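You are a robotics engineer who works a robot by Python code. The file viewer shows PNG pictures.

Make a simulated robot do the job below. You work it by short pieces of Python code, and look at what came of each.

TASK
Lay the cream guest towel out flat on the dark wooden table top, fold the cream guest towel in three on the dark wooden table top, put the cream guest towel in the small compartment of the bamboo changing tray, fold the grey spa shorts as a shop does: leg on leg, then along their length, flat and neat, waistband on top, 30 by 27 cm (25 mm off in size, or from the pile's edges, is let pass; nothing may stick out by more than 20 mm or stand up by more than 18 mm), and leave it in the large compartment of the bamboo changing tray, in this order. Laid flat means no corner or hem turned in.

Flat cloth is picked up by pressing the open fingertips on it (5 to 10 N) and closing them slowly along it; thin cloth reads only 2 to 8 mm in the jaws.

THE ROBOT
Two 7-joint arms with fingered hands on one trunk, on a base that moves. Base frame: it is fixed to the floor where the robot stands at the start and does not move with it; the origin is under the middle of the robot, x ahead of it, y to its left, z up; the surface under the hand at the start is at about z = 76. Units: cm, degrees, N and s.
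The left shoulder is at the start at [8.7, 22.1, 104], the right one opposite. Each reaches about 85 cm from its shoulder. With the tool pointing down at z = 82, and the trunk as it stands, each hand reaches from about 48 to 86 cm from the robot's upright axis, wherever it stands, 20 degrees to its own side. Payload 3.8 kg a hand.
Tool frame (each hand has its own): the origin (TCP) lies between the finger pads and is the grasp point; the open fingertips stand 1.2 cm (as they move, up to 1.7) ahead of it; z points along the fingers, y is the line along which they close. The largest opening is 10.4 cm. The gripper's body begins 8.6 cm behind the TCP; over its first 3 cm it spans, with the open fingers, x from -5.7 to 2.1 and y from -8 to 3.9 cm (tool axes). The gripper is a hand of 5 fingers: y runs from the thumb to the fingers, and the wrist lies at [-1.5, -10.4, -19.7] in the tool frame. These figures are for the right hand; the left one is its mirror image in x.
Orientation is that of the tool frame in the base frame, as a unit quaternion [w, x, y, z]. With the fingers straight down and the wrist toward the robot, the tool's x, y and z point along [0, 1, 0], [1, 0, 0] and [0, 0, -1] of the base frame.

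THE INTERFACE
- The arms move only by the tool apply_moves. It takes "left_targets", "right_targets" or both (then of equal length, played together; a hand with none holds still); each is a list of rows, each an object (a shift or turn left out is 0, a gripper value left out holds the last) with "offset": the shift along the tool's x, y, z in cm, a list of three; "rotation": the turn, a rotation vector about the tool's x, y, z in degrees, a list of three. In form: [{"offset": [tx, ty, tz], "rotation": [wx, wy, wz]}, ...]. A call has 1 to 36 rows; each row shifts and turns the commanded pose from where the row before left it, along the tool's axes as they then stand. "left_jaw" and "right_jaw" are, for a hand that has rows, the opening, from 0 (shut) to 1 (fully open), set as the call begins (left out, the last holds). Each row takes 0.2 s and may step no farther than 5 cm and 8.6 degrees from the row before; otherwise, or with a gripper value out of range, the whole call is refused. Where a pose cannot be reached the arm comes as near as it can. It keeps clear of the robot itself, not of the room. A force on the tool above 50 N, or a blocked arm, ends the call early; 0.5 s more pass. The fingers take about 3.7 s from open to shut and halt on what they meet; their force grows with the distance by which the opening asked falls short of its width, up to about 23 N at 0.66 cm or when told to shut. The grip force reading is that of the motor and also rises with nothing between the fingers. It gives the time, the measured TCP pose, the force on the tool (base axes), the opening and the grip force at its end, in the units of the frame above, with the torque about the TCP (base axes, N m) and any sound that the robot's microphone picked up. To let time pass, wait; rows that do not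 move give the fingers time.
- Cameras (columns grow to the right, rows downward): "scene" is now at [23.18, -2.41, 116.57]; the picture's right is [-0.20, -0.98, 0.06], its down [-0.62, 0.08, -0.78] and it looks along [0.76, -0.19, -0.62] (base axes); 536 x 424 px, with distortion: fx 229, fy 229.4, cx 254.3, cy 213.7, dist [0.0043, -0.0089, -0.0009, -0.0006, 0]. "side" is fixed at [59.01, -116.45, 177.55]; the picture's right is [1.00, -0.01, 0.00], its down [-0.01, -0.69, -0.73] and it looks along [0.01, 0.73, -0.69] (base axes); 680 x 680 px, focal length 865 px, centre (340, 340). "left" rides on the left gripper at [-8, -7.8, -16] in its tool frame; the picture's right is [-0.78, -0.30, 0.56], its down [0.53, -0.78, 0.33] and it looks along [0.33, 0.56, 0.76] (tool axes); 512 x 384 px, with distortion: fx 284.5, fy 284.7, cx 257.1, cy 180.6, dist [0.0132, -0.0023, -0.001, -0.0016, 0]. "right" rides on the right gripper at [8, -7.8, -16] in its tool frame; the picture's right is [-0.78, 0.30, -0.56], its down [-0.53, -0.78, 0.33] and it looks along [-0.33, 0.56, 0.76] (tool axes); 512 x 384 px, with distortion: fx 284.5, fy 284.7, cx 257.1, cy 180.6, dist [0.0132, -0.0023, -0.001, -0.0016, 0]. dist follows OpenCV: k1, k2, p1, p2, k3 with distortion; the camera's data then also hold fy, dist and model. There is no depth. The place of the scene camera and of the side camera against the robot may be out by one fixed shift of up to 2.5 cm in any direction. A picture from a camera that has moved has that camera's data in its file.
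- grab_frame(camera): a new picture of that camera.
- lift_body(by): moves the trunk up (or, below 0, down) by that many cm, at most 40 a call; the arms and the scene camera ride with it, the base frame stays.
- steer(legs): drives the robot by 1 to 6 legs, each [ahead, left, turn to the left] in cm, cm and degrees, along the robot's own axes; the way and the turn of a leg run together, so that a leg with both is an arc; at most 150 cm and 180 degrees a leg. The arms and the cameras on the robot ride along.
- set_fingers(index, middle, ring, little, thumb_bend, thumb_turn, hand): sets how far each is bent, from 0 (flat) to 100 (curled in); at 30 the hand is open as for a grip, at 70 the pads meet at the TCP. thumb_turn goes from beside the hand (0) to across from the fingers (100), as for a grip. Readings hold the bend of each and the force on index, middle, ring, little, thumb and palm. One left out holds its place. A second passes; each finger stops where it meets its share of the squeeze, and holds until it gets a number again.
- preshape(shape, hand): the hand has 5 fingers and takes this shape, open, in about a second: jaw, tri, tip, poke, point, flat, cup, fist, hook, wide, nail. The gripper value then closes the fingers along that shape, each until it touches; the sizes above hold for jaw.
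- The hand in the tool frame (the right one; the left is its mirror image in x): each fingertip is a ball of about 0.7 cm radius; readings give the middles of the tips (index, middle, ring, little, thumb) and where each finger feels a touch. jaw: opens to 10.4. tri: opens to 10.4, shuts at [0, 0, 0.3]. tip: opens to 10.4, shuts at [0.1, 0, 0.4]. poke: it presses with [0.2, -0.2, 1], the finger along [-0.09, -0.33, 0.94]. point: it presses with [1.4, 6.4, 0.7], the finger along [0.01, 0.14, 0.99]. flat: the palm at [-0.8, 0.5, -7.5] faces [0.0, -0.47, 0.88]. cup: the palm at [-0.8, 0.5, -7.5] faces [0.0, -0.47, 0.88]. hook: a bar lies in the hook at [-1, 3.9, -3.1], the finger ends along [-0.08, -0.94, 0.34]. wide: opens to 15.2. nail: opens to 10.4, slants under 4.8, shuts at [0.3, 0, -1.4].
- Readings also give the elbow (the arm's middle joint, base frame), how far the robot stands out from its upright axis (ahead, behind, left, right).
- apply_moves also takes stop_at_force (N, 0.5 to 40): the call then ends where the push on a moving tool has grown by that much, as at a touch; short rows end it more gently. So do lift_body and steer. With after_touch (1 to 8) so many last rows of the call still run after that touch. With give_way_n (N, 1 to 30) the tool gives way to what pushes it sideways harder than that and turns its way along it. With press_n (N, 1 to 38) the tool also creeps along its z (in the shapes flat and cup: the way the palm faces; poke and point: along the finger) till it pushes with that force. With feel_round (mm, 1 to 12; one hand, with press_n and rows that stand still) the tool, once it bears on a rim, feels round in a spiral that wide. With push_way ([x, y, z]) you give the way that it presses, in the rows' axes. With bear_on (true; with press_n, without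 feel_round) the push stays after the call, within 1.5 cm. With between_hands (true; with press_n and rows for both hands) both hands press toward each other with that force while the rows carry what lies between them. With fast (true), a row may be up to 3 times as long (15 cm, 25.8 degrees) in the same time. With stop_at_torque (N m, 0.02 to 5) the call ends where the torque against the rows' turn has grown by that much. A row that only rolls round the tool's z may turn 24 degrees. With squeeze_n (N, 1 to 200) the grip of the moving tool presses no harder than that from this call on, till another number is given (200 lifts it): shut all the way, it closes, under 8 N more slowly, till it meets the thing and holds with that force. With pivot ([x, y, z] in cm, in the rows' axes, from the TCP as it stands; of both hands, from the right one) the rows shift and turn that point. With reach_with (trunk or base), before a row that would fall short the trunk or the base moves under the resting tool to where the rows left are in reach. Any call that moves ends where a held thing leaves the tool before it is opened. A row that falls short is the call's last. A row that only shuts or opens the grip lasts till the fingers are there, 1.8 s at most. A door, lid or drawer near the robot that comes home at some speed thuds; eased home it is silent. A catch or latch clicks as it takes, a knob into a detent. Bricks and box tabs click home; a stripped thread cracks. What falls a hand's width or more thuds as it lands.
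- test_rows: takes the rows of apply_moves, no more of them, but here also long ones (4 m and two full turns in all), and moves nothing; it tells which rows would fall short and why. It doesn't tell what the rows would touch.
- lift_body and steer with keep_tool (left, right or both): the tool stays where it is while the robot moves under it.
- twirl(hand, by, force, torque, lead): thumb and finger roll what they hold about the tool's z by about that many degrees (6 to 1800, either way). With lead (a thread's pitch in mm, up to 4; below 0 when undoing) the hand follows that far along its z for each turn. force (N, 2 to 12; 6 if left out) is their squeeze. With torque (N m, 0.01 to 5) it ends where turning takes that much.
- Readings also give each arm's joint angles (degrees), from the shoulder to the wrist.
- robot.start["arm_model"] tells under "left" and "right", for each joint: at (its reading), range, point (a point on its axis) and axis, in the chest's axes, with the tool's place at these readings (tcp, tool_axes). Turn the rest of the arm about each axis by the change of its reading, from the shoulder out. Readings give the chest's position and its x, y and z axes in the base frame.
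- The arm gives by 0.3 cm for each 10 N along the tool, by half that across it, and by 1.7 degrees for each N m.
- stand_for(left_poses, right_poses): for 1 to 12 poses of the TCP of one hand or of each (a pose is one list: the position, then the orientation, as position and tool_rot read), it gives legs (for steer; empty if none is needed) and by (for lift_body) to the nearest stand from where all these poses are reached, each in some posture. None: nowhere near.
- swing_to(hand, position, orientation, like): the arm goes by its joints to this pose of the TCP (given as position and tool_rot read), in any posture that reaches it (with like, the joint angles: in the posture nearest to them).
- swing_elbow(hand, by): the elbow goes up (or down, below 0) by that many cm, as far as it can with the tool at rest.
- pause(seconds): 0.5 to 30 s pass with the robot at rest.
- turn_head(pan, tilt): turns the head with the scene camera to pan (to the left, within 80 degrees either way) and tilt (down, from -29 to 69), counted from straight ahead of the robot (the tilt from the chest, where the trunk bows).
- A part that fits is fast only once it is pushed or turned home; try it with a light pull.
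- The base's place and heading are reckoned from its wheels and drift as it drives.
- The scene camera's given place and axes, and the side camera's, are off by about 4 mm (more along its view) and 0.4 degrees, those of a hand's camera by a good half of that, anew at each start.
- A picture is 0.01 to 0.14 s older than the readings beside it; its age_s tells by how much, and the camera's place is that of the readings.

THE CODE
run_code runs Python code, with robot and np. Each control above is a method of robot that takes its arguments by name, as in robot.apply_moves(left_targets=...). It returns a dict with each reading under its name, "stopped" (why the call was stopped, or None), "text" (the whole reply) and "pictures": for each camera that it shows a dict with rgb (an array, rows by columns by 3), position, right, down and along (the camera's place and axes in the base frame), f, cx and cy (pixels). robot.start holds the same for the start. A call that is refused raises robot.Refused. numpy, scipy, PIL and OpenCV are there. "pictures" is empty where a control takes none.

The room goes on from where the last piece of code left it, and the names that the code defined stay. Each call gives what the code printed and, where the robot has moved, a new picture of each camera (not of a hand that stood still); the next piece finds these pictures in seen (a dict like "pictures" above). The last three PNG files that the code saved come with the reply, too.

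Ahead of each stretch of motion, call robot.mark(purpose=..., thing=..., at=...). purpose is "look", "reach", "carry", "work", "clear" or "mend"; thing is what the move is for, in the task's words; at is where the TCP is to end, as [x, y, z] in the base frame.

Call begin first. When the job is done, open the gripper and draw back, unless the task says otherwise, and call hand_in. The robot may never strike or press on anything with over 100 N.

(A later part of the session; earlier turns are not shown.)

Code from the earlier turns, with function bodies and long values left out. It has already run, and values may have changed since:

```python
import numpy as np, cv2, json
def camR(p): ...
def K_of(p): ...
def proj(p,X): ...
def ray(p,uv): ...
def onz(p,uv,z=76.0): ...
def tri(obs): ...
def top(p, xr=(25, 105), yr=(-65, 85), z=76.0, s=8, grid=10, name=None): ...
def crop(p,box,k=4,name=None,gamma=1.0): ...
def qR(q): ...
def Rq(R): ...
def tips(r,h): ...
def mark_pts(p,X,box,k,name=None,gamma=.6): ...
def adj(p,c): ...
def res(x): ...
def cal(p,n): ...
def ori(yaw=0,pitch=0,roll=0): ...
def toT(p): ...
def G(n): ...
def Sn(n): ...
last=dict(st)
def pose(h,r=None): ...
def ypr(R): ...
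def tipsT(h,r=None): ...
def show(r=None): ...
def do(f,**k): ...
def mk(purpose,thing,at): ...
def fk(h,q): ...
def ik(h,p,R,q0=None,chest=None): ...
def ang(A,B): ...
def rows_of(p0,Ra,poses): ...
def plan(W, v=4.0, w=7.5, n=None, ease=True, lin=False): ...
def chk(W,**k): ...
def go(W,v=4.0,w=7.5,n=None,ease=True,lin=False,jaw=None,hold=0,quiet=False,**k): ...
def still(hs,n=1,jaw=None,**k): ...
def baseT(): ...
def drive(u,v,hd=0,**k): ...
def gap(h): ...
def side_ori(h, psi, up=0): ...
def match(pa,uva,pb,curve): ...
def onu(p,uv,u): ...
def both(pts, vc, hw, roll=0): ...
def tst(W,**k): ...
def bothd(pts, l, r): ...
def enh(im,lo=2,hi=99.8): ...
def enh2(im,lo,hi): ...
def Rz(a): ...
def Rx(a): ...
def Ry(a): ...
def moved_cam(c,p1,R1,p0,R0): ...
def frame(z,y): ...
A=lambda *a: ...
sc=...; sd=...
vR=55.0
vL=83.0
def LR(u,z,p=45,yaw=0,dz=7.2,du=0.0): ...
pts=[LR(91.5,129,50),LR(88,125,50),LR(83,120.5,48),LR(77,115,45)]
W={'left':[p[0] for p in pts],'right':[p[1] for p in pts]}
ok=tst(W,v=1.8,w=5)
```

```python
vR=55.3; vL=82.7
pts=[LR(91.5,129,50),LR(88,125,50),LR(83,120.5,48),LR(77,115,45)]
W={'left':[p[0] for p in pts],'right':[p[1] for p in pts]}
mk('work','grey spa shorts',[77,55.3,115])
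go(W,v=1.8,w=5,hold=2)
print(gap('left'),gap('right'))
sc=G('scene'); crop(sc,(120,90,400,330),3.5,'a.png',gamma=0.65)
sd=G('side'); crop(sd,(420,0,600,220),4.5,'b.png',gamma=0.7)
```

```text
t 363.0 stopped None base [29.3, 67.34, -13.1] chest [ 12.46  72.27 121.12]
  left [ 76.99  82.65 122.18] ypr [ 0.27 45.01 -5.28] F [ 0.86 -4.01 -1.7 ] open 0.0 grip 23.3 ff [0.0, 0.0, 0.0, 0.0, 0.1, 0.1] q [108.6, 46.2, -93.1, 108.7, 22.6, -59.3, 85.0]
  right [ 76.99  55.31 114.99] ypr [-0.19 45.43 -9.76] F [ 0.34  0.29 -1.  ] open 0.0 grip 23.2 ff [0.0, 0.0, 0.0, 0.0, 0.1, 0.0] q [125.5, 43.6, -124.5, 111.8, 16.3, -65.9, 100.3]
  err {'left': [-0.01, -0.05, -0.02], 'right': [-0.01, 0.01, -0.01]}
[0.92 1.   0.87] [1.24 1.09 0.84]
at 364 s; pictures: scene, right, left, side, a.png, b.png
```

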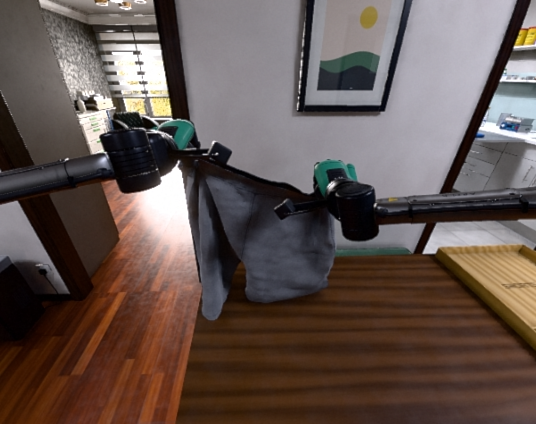

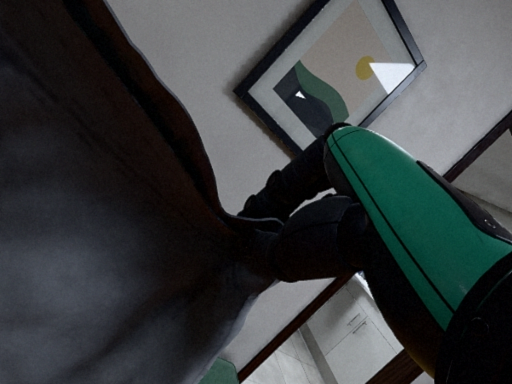

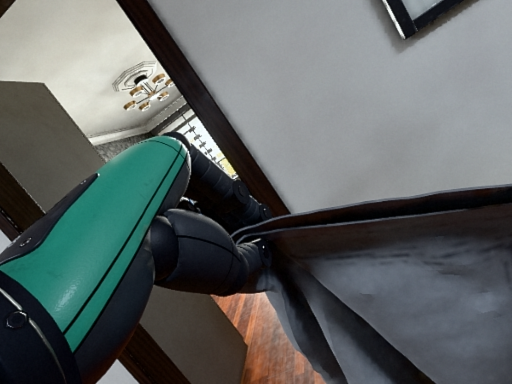

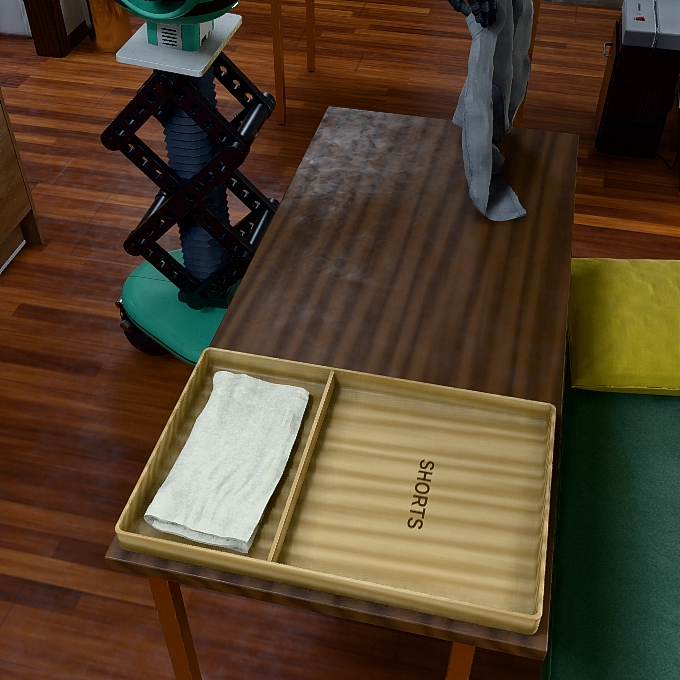

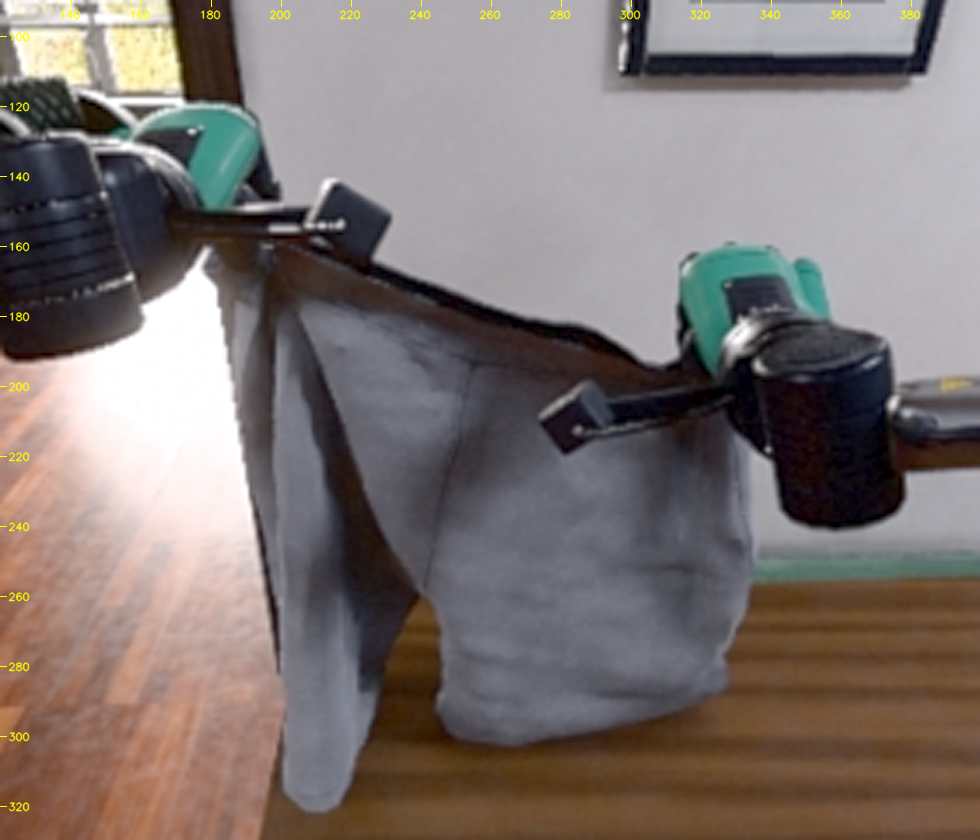

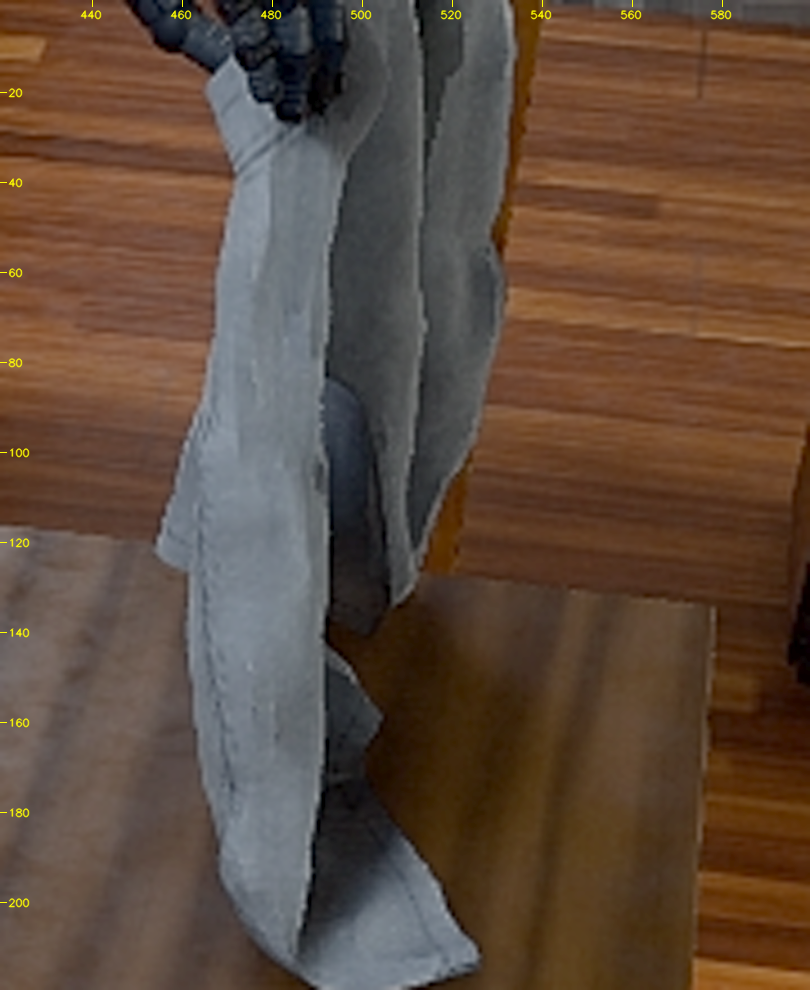

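```python
print(onz(sd,(526,212),76.5),onz(sd,(504,159),77))
vR=56.3; vL=83.7
pts=[LR(72,109.5,45),LR(66.5,103,45)]
W={'left':[p[0] for p in pts],'right':[p[1] for p in pts]}
mk('work','grey spa shorts',[66.5,56.3,103])
go(W,v=1.8,w=5,hold=1)
do(robot.turn_head,pan=0,tilt=48)
print(gap('left'),gap('right'))
sc=G('scene'); crop(sc,(120,40,400,280),3.5,'a.png',gamma=0.65)
sd=G('side'); crop(sd,(390,0,570,240),4.5,'b.png',gamma=0.7)
```

```text
[[89.35 53.93 76.5 ]] [[83.09 72.39 77.  ]]
t 366.6 stopped None base [29.3, 67.34, -13.1] chest [ 12.43  72.27 121.09]
  left [ 66.39  83.74 110.29] ypr [ 0.23 45.23 -5.14] F [ 0.96 -3.99 -1.3 ] open 0.0 grip 23.5 ff [0.0, 0.0, 0.1, 0.1, 0.0, 0.0] q [97.1, 58.1, -100.7, 133.6, 0.7, -70.8, 98.6]
  right [ 66.4   56.28 103.17] ypr [  0.06  44.49 -10.03] F [ 0.15  0.24 -0.3 ] open 0.0 grip 22.9 ff [0.0, 0.0, 0.1, 0.0, 0.0, 0.0] q [107.4, 50.0, -124.4, 130.1, -3.4, -84.9, 106.2]
  err {'left': [-0.11, 0.04, 0.09], 'right': [-0.1, -0.02, 0.17]}
[0.92 1.   0.87] [1.24 1.09 0.84]
at 368 s; pictures: scene, right, left, side, a.png, b.png
```

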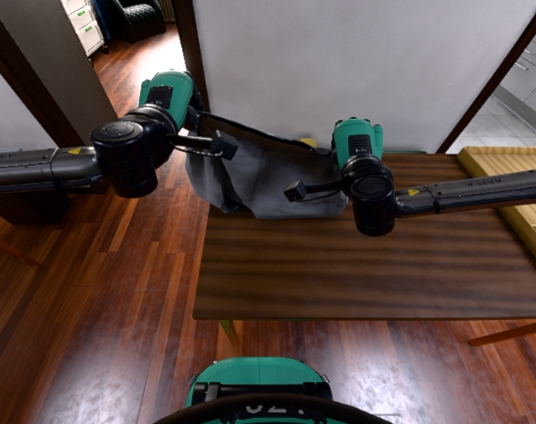

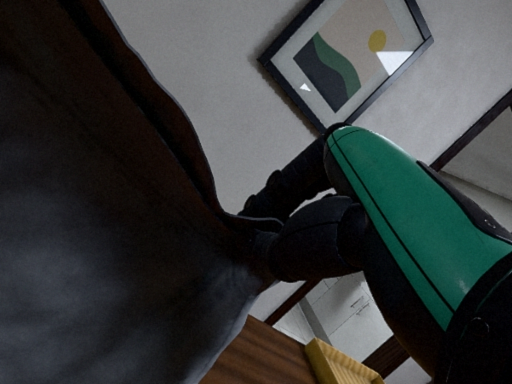

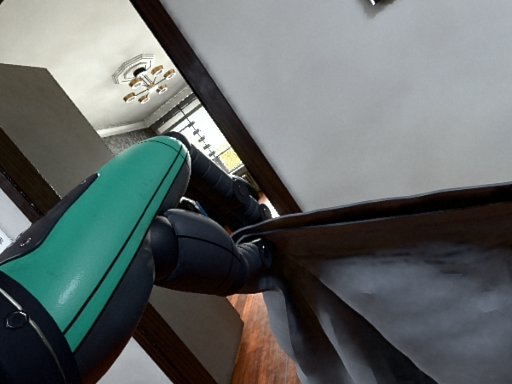

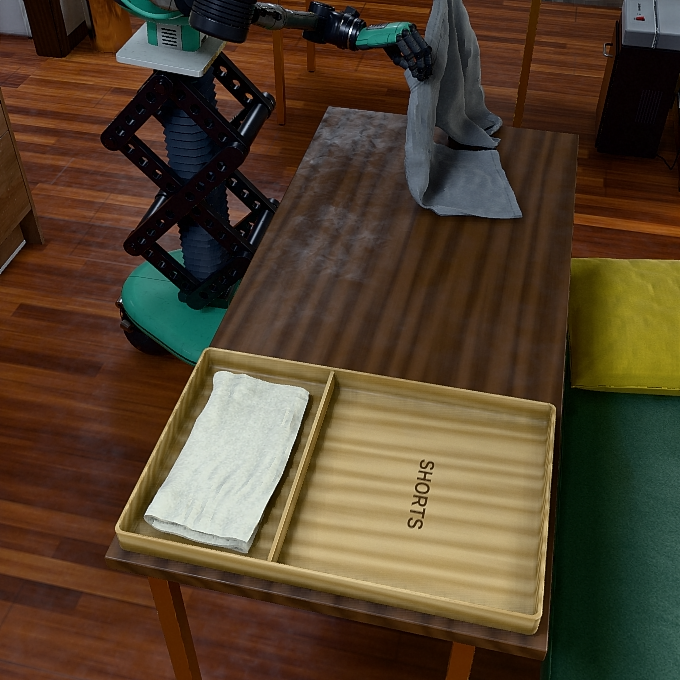

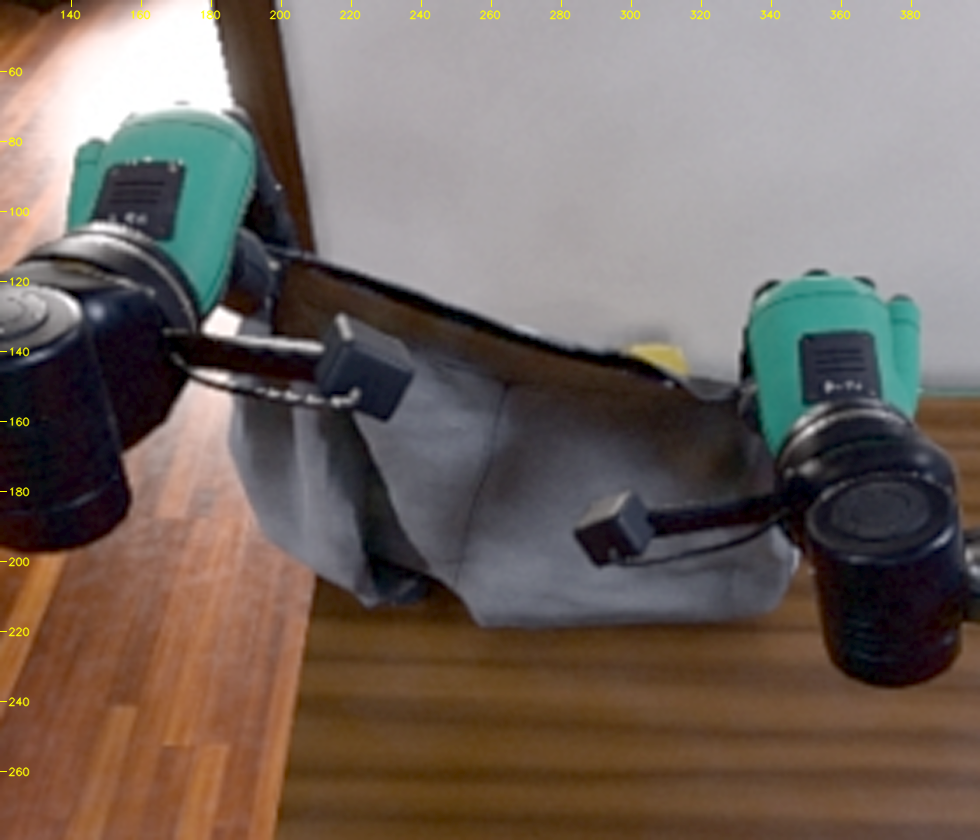

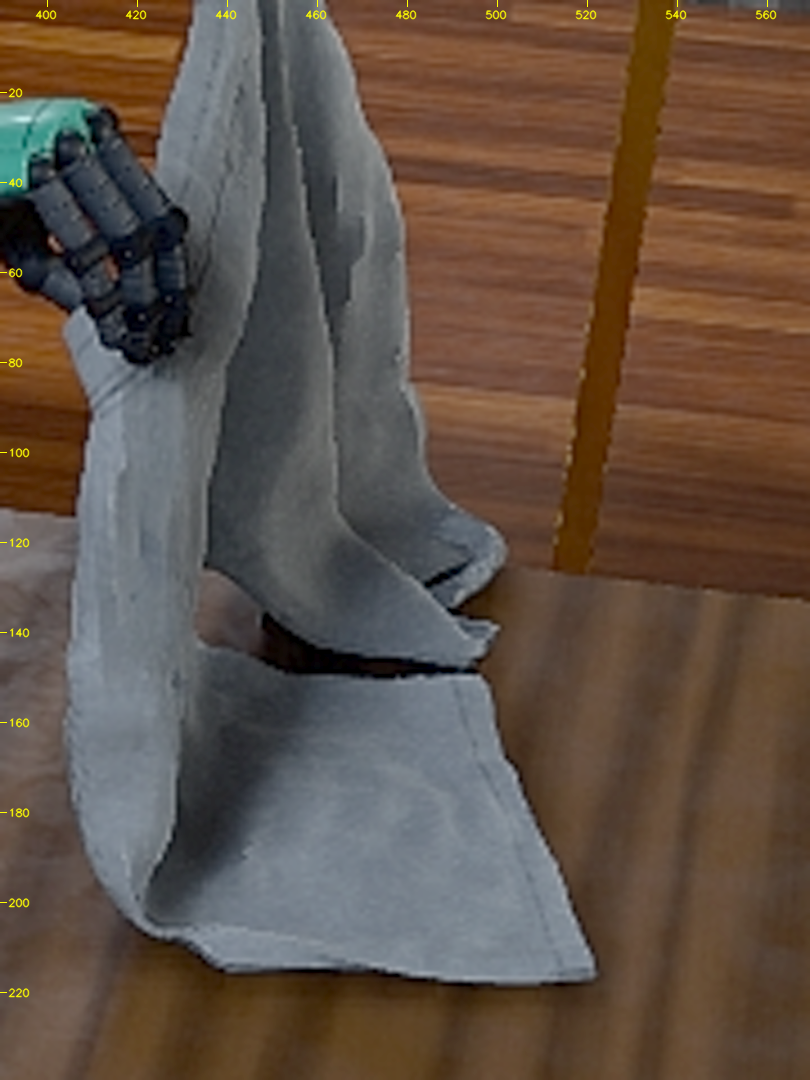

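```python
mk('work','grey spa shorts',[66.4,56.3,103])
drive(-5,71,0,keep_tool='both')
show()
def LR2(uR,zR,uL,zL,p=45,yaw=0,rl=-5,rr=-10):
    return (A(uL,vL,zL),ori(yaw,p,rl)),(A(uR,vR,zR),ori(yaw,p,rr))
pts=[LR2(59,98,58.5,105),LR2(51,91,49.5,97.5),LR2(45,85.5,41.5,90.5,45,5,-3,-6)]
for p in pts: print(np.linalg.norm(p[0][0]-p[1][0]))
W={'left':[p[0] for p in pts],'right':[p[1] for p in pts]}
ok=tst(W,v=2,w=5)
if ok:
    mk('work','grey spa shorts',[45,56.3,85.5])
    go(W,v=2,w=5,hold=1)
    print(gap('left'),gap('right'))
    sc=G('scene'); crop(sc,(120,40,400,280),3.5,'a.png',gamma=0.65)
    sd=G('side'); crop(sd,(280,40,560,260),3.5,'b.png',gamma=0.7)
```

```text
t 372.5 stopped None base [12.06, 70.24, -13.8] chest [ -5.68  71.05 121.11]
  left [ 66.08  83.76 110.31] ypr [-0.45 44.99 -4.8 ] F [ 0.97 -4.91 -1.4 ] open 0.0 grip 23.1 ff [0.1, 0.0, 0.1, 0.0, 0.0, 0.0] q [97.0, 42.0, -99.5, 92.8, 4.7, -46.1, 97.0]
  right [ 66.   56.3 103.1] ypr [ -0.23  44.44 -10.18] F [ 0.18  0.97 -0.4 ] open 0.0 grip 23.2 ff [0.0, 0.0, 0.1, 0.0, 0.0, 0.0] q [102.4, 31.1, -118.6, 88.1, 3.9, -61.0, 105.9]
28.28444802360478
28.200354607699534
28.071515812296283
18 every row is in reach
left 
t 376.5 stopped None base [12.06, 70.24, -13.8] chest [ -5.67  71.07 121.1 ]
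  left [41.47 83.77 90.48] ypr [ 5.   45.21 -3.23] F [ 1.2  -3.72 -0.7 ] open 0.0 grip 22.8 ff [0.1, 0.1, 0.0, 0.1, 0.0, 0.0] q [69.4, 50.9, -113.3, 126.4, -33.9, -87.1, 114.0]
  right [44.97 56.28 85.53] ypr [ 5.01 45.13 -6.24] F [ 0.51  0.02 -0.8 ] open 0.0 grip 22.9 ff [0.1, 0.0, 0.0, 0.0, 0.1, 0.0] q [76.3, 46.0, -124.3, 114.1, -34.1, -80.7, 119.7]
  err {'left': [-0.03, 0.07, -0.02], 'right': [-0.03, -0.02, 0.03]}
[0.92 1.   0.87] [1.24 1.09 0.84]
at 377 s; pictures: scene, right, left, side, a.png, b.png
```

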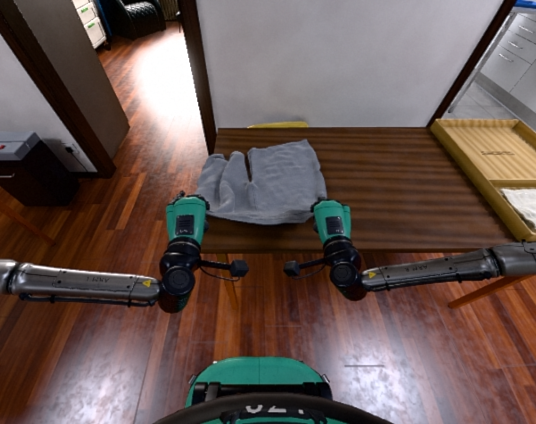

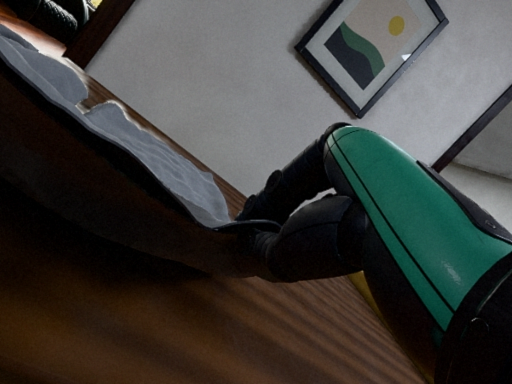

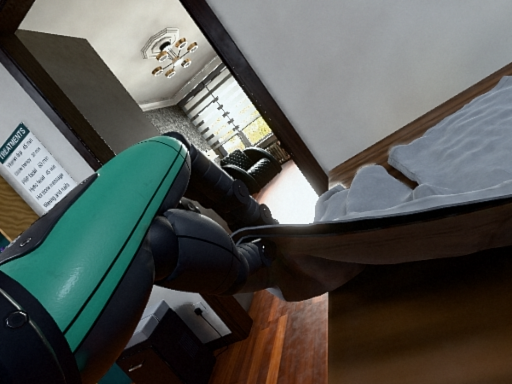

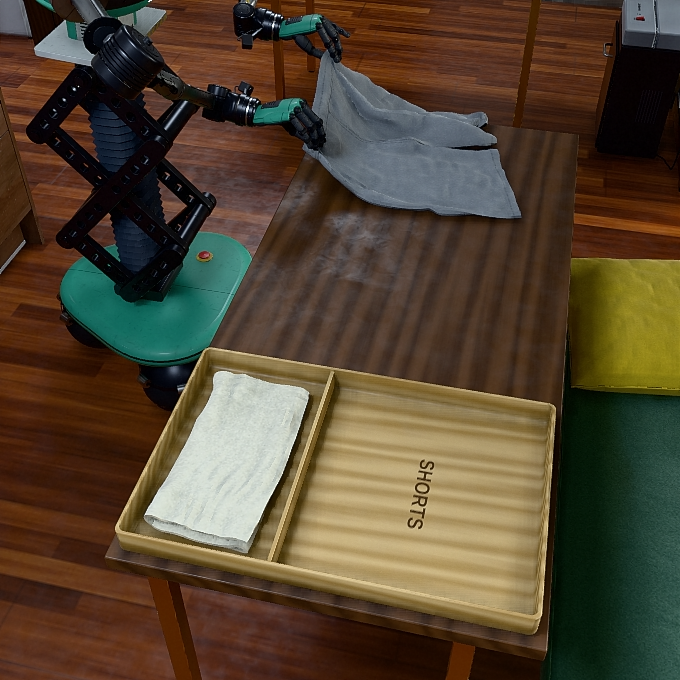

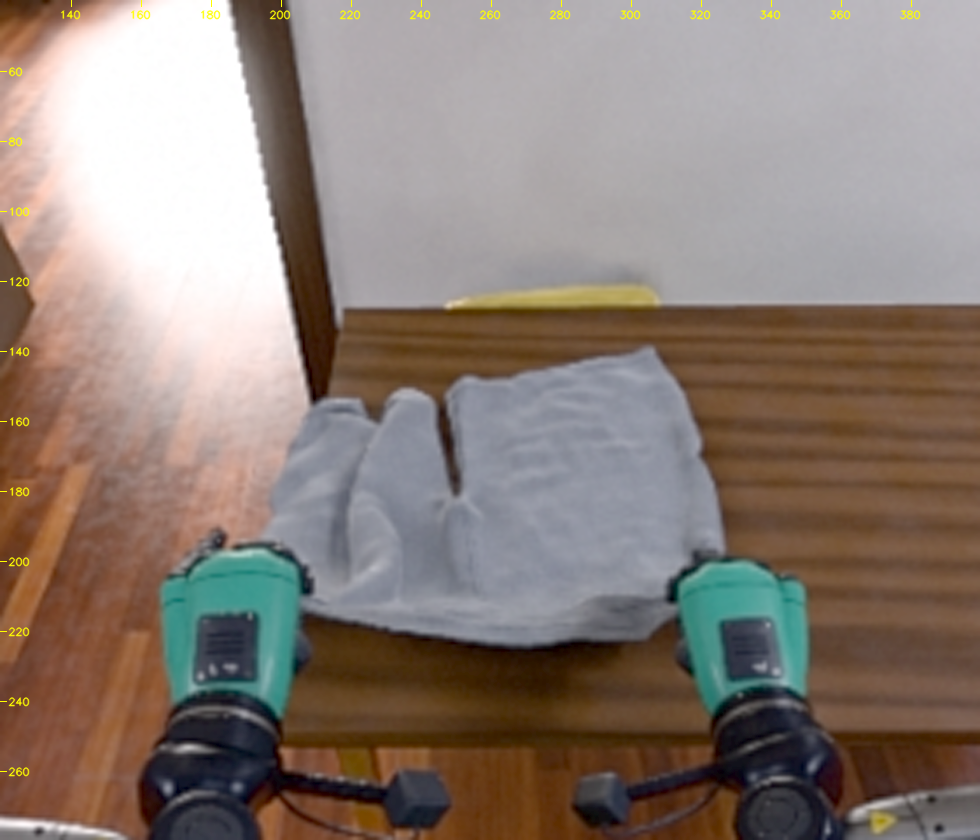

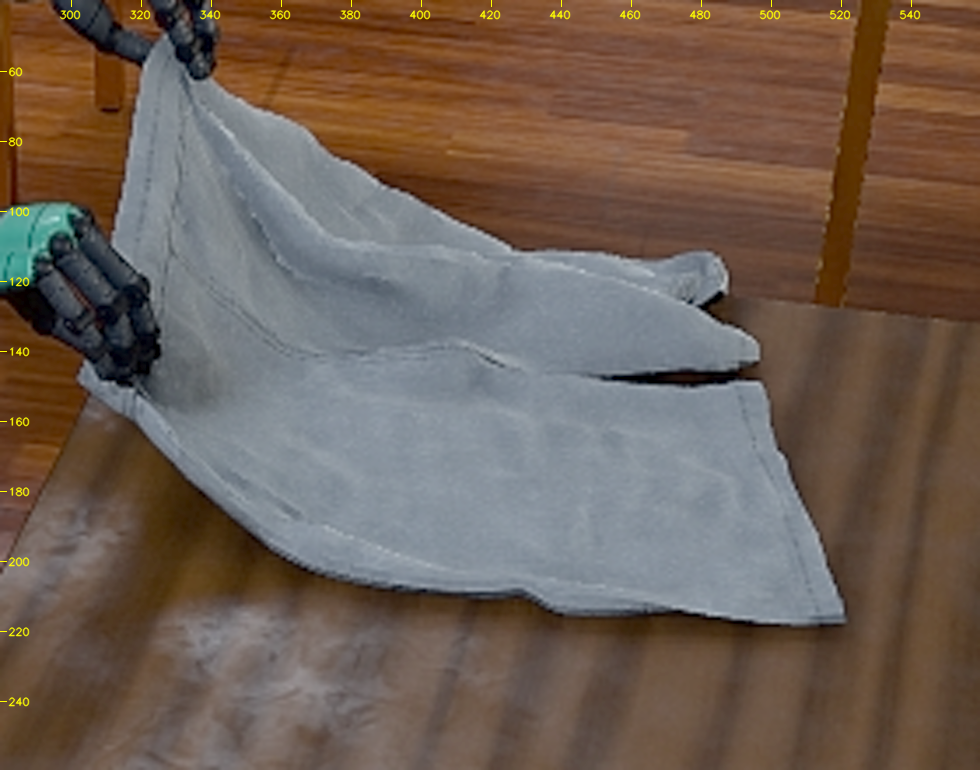

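```python
vR=58.6; vL=86.0
pts=[LR2(41.5,81,36.5,83,45,8,-2,-3),LR2(39.0,78.1,33.3,77.5,45,11,0,0)]
pts[0]=((A(36.5,85.0,83),pts[0][0][1]),(A(41.5,57.6,81),pts[0][1][1]))
for p in pts: print(np.linalg.norm(p[0][0]-p[1][0]))
W={'left':[p[0] for p in pts],'right':[p[1] for p in pts]}
ok=tst(W,v=1.5,w=5)
if ok:
    mk('work','grey spa shorts',[39,58.6,78.1])
    go(W,v=1.5,w=5,hold=1)
    sc=G('scene'); sd=G('side')
    top(sd,(25,100),(40,105),76.6,10,5,'a.png')
    top(sc,(25,100),(40,105),76.6,10,5,'b.png')
```

```text
27.92418306772823
27.993034847976023
13 every row is in reach
left 
t 380.4 stopped None base [12.06, 70.24, -13.8] chest [ -5.68  71.06 121.11]
  left [33.23 85.96 77.48] ypr [10.93 44.46  0.09] F [ 1.42 -3.36 -0.5 ] open 0.0 grip 22.7 ff [0.0, 0.0, 0.0, 0.0, 0.1, 0.0] q [48.4, 41.6, -116.3, 110.7, -45.6, -100.9, 122.6]
  right [39.03 58.62 78.08] ypr [11.08 44.9   0.12] F [-0.03 -0.32  0.4 ] open 0.0 grip 23.2 ff [0.0, 0.0, 0.0, 0.0, 0.0, 0.0] q [62.3, 46.2, -124.1, 107.5, -52.9, -75.0, 129.6]
  err {'left': [-0.07, -0.04, -0.02], 'right': [0.03, 0.02, -0.02]}
at 380 s; pictures: scene, right, left, side, a.png, b.png
```

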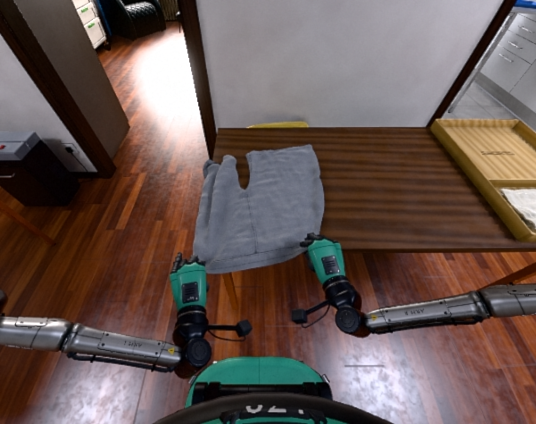

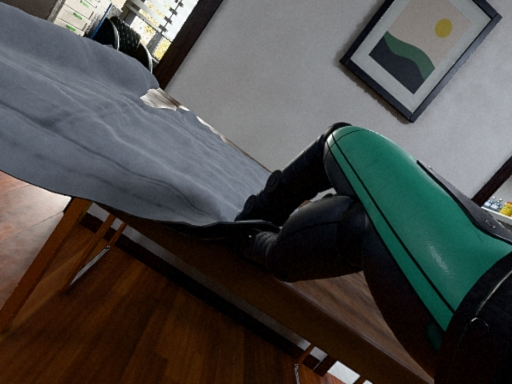

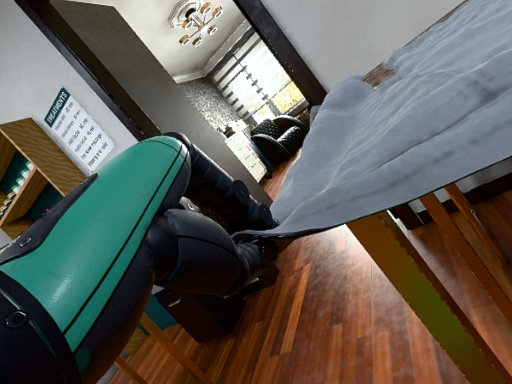

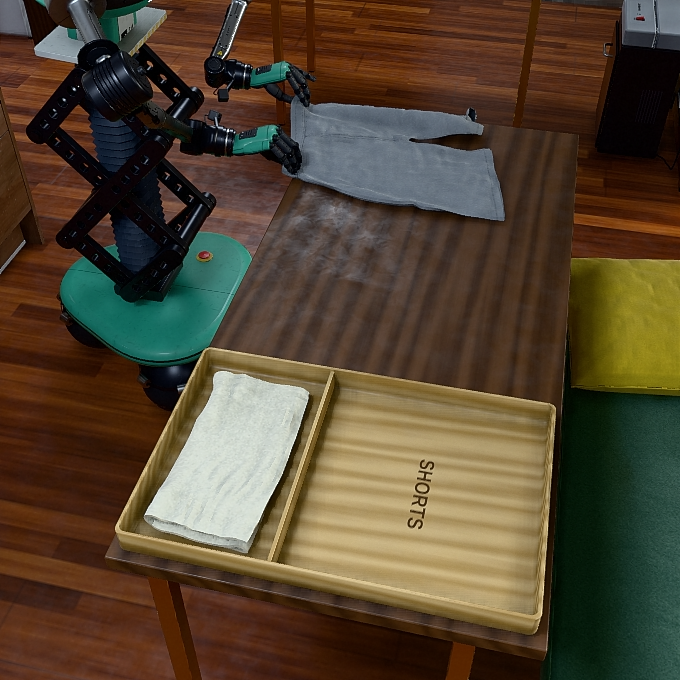

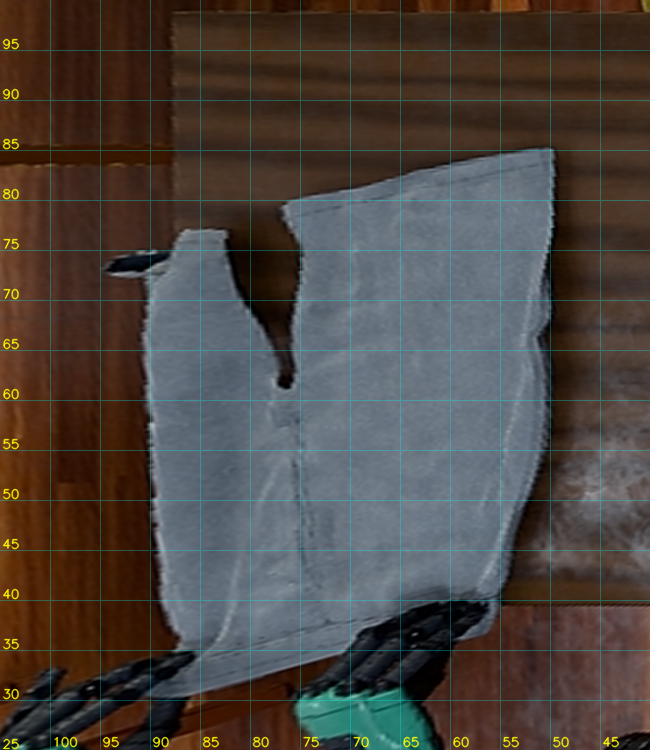

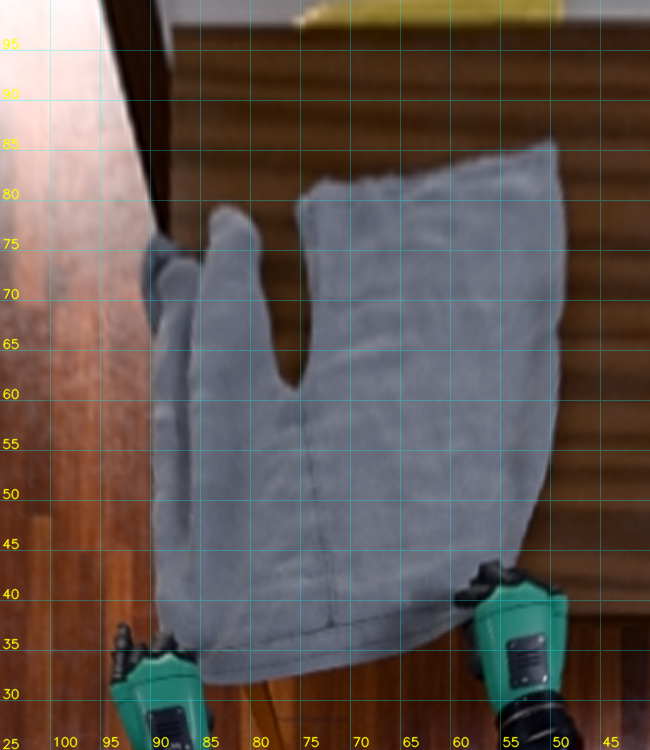

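```python
mk('clear','grey spa shorts',[33,57,82])
still(['left','right'],n=3,jaw={'left':0.33,'right':0.33})
pl,Rl=pose('left'); pr,Rr=pose('right')
b=A(-np.cos(np.radians(11)),-np.sin(np.radians(11)),0)
W={'left':[(pl+3*b+A(0,1,0.8),Rl),(A(31,92,84),ori(11,35,0))],'right':[(pr+3.5*b+A(0,0,0.8),Rr),(A(33,53,85),ori(11,35,0))]}
ok=tst(W,v=1.8,w=5)
if ok:
    go(W,v=1.8,w=5,hold=2)
    sc=G('scene'); sd=G('side')
    top(sd,(25,100),(40,105),76.6,10,5,'a.png')
    crop(sc,(160,120,360,320),4.5,'b.png',gamma=0.7)
```

```text
9 every row is in reach
left 
t 384.4 stopped None base [12.06, 70.24, -13.8] chest [ -5.69  71.07 121.06]
  left [30.91 92.   84.03] ypr [10.97 35.33  0.21] F [ 0.63 -2.63 -0.4 ] open 3.48 grip 0.0 ff [0.1, 0.1, 0.2, 0.0, 0.1, 0.1] q [47.9, 65.6, -108.4, 134.3, -42.1, -89.8, 114.2]
  right [32.95 53.04 85.01] ypr [10.91 35.07  0.14] F [ 0.58 -0.27  0.  ] open 3.45 grip 0.0 ff [0.0, 0.0, 0.0, 0.1, 0.1, 0.1] q [65.1, 73.1, -120.7, 133.8, -48.6, -62.4, 116.3]
  err {'left': [-0.09, -0.0, 0.03], 'right': [-0.05, 0.04, 0.01]}
at 385 s; pictures: scene, right, left, side, a.png, b.png
```

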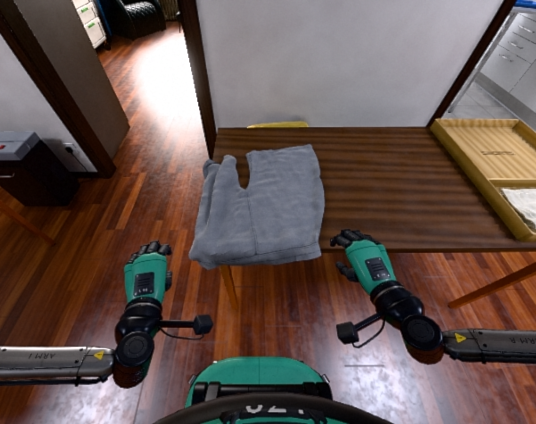

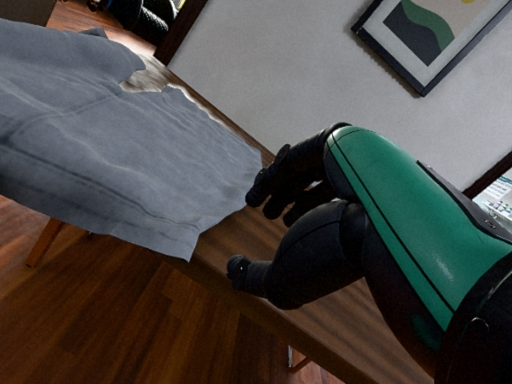

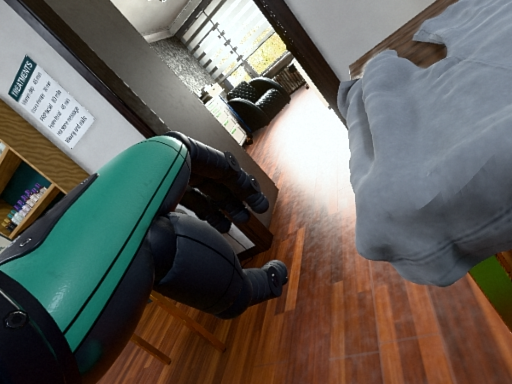

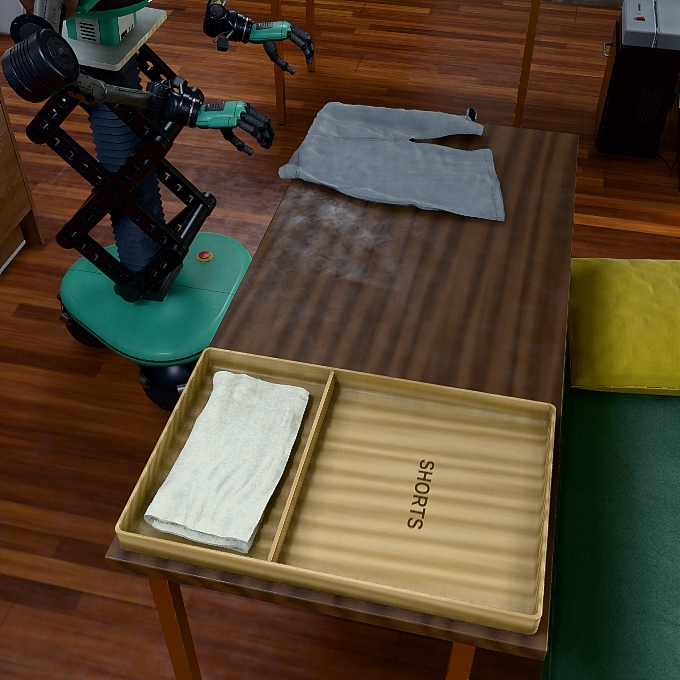

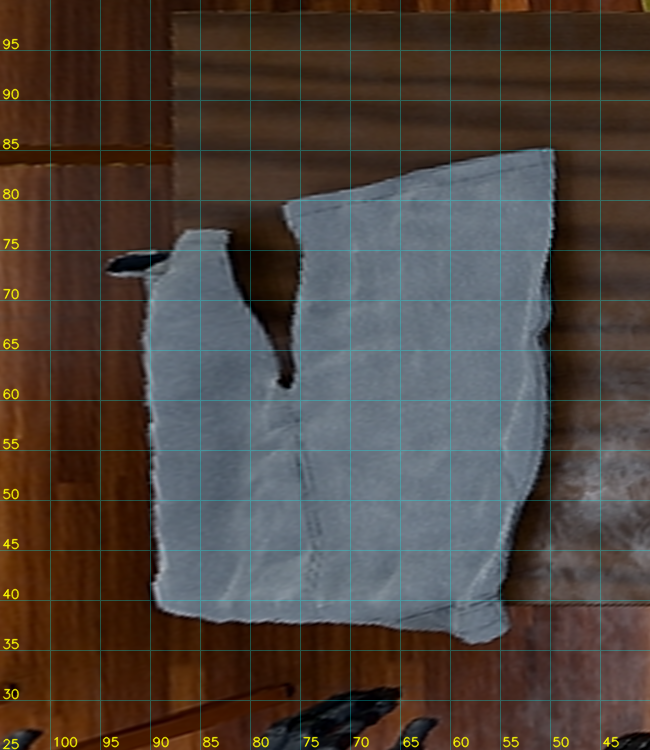

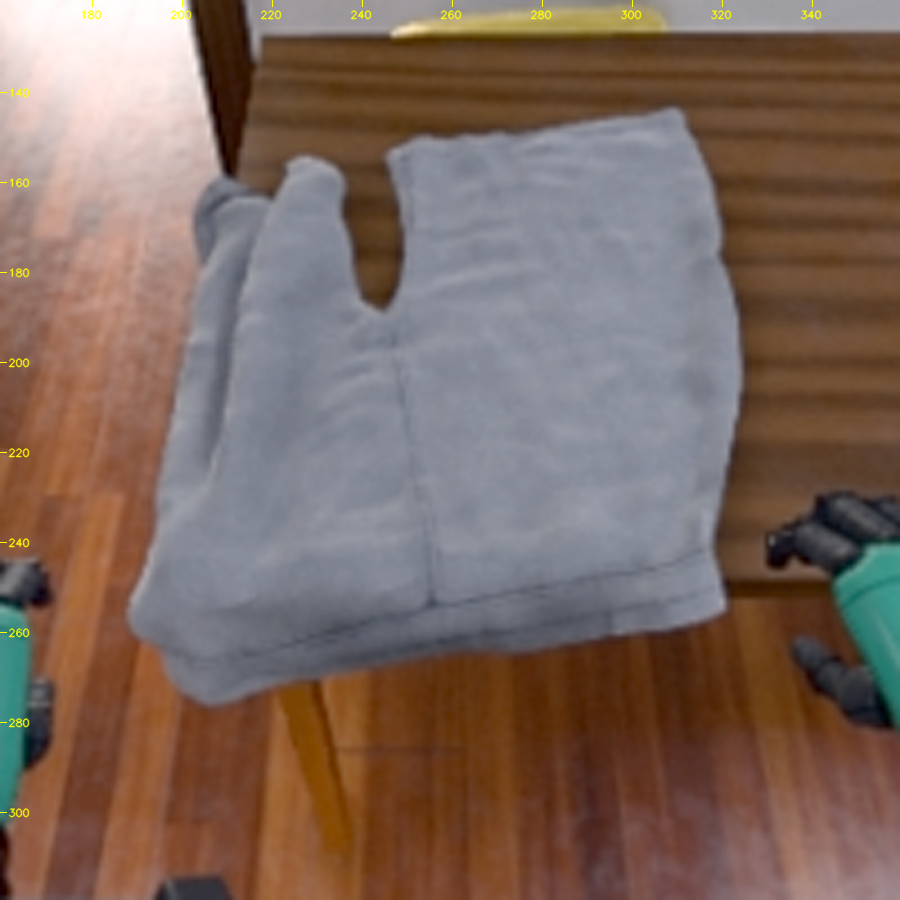

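```python
for uv in [(108,177),(128,128),(70,205),(2,212),(52,243),(207,150)]: print(uv,np.round(onz(sc,uv,0.0),0))
W={'left':[(A(37,90,98),ori(0,60,0))],'right':[(A(37,52,98),ori(0,60,0))]}
ok=tst(W,v=3,w=6)
mk('reach','grey spa shorts',[58,92,98])
go(W,v=3,w=6)
print(last['stands out'],last['left_elbow'],last['right_elbow'])
print(baseT())
```

```text
(108, 177) [[148. 193.   0.]]
(128, 128) [[219. 200.   0.]]
(70, 205) [[118. 210.   0.]]
(2, 212) [[111. 258.   0.]]
(52, 243) [[ 85. 206.   0.]]
(207, 150) [[183. 115.   0.]]
8 every row is in reach
left 
t 387.4 stopped None base [12.06, 70.24, -13.8] chest [ -5.7   71.07 121.13]
  left [37.02 90.03 97.99] ypr [-0.13 59.83  0.26] F [ 1.71 -4.12 -0.6 ] open 3.48 grip 0.0 ff [0.1, 0.0, 0.0, 0.1, 0.0, 0.0] q [56.5, 72.7, -105.5, 139.2, -60.4, -82.0, 113.0]
  right [37.06 51.88 97.98] ypr [ 0.31 59.91 -0.37] F [-0.25 -0.68 -0.1 ] open 3.45 grip 0.0 ff [0.0, 0.1, 0.1, 0.0, 0.1, 0.1] q [65.6, 71.7, -114.6, 138.9, -59.3, -83.6, 114.6]
  err {'left': [0.02, 0.03, -0.01], 'right': [0.06, -0.12, -0.02]}
[45.0, 38.0, 56.0, 56.0] [34.81, 115.2, 113.2] [12.7, 19.6, 114.0]
(array([-4.67, 71.11,  0.  ]), -0.3000000000000007)
at 387 s; pictures: scene, right, left, side
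```

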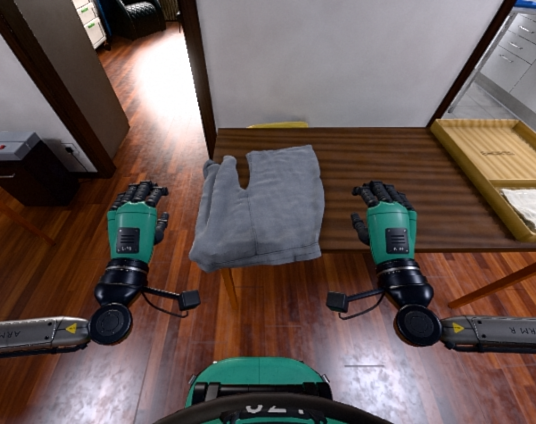

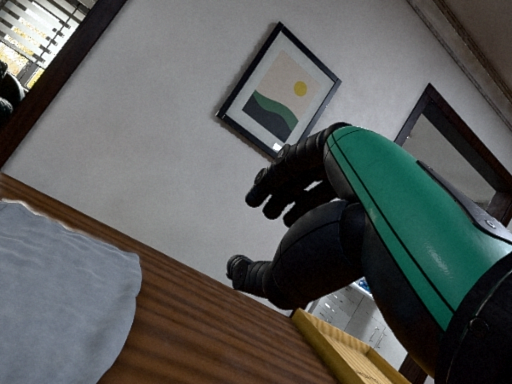

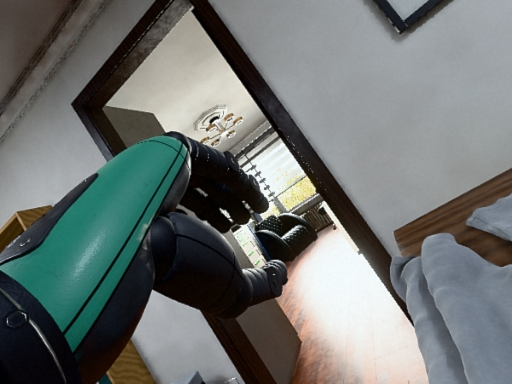

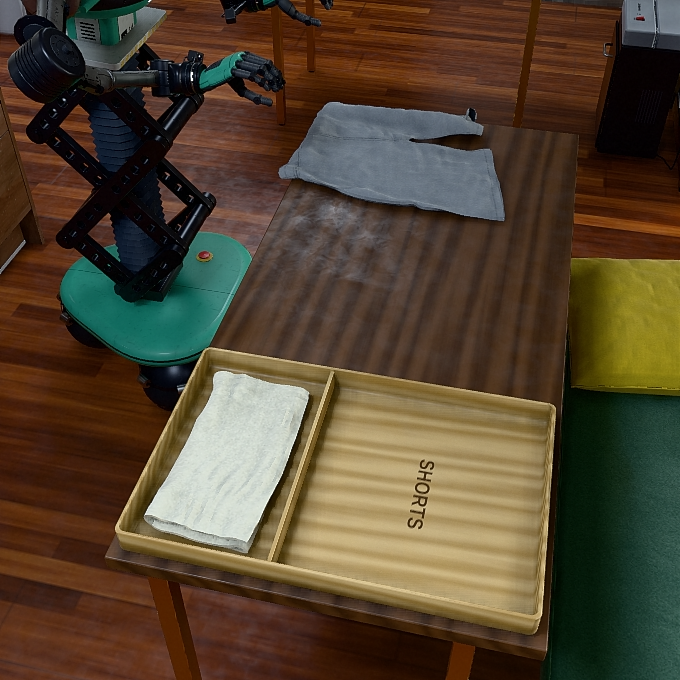

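```python
mk('reach','grey spa shorts',[58,92,98])
do(robot.steer,legs=[[0,16,0],[0,37,-45]])
b=baseT(); print(b,last['stopped'])
if abs(b[0][0]-9)<4 and abs(b[0][1]-120)<4:
    do(robot.steer,legs=[[0,37,-45],[0,15,0]])
    print(baseT(),last['stopped'])
    show()
    sc=G('scene'); crop(sc,(130,130,390,330),4,'a.png',gamma=0.65)
```

```text
(array([  8.51, 120.82,   0.  ]), -43.5) None
(array([ 57.39, 135.78,   0.  ]), -89.2) None
t 395.7 stopped None base [87.5, 118.63, -102.7] chest [ 57.02 136.58 121.1 ]
  left [76.86 94.25 97.99] ypr [-88.99  59.82   0.3 ] F [-4.26 -1.12 -0.6 ] open 3.48 grip 0.1 ff [0.1, 0.0, 0.0, 0.1, 0.1, 0.0] q [56.5, 72.7, -105.5, 139.1, -60.4, -82.0, 113.0]
  right [38.82 93.49 97.97] ypr [-88.65  59.85  -0.29] F [-1.   -0.14  0.  ] open 3.45 grip 0.0 ff [0.0, 0.0, 0.0, 0.1, 0.0, 0.0] q [65.5, 71.6, -114.6, 138.9, -59.3, -83.8, 114.5]
at 396 s; pictures: scene, right, left, side, a.png
```

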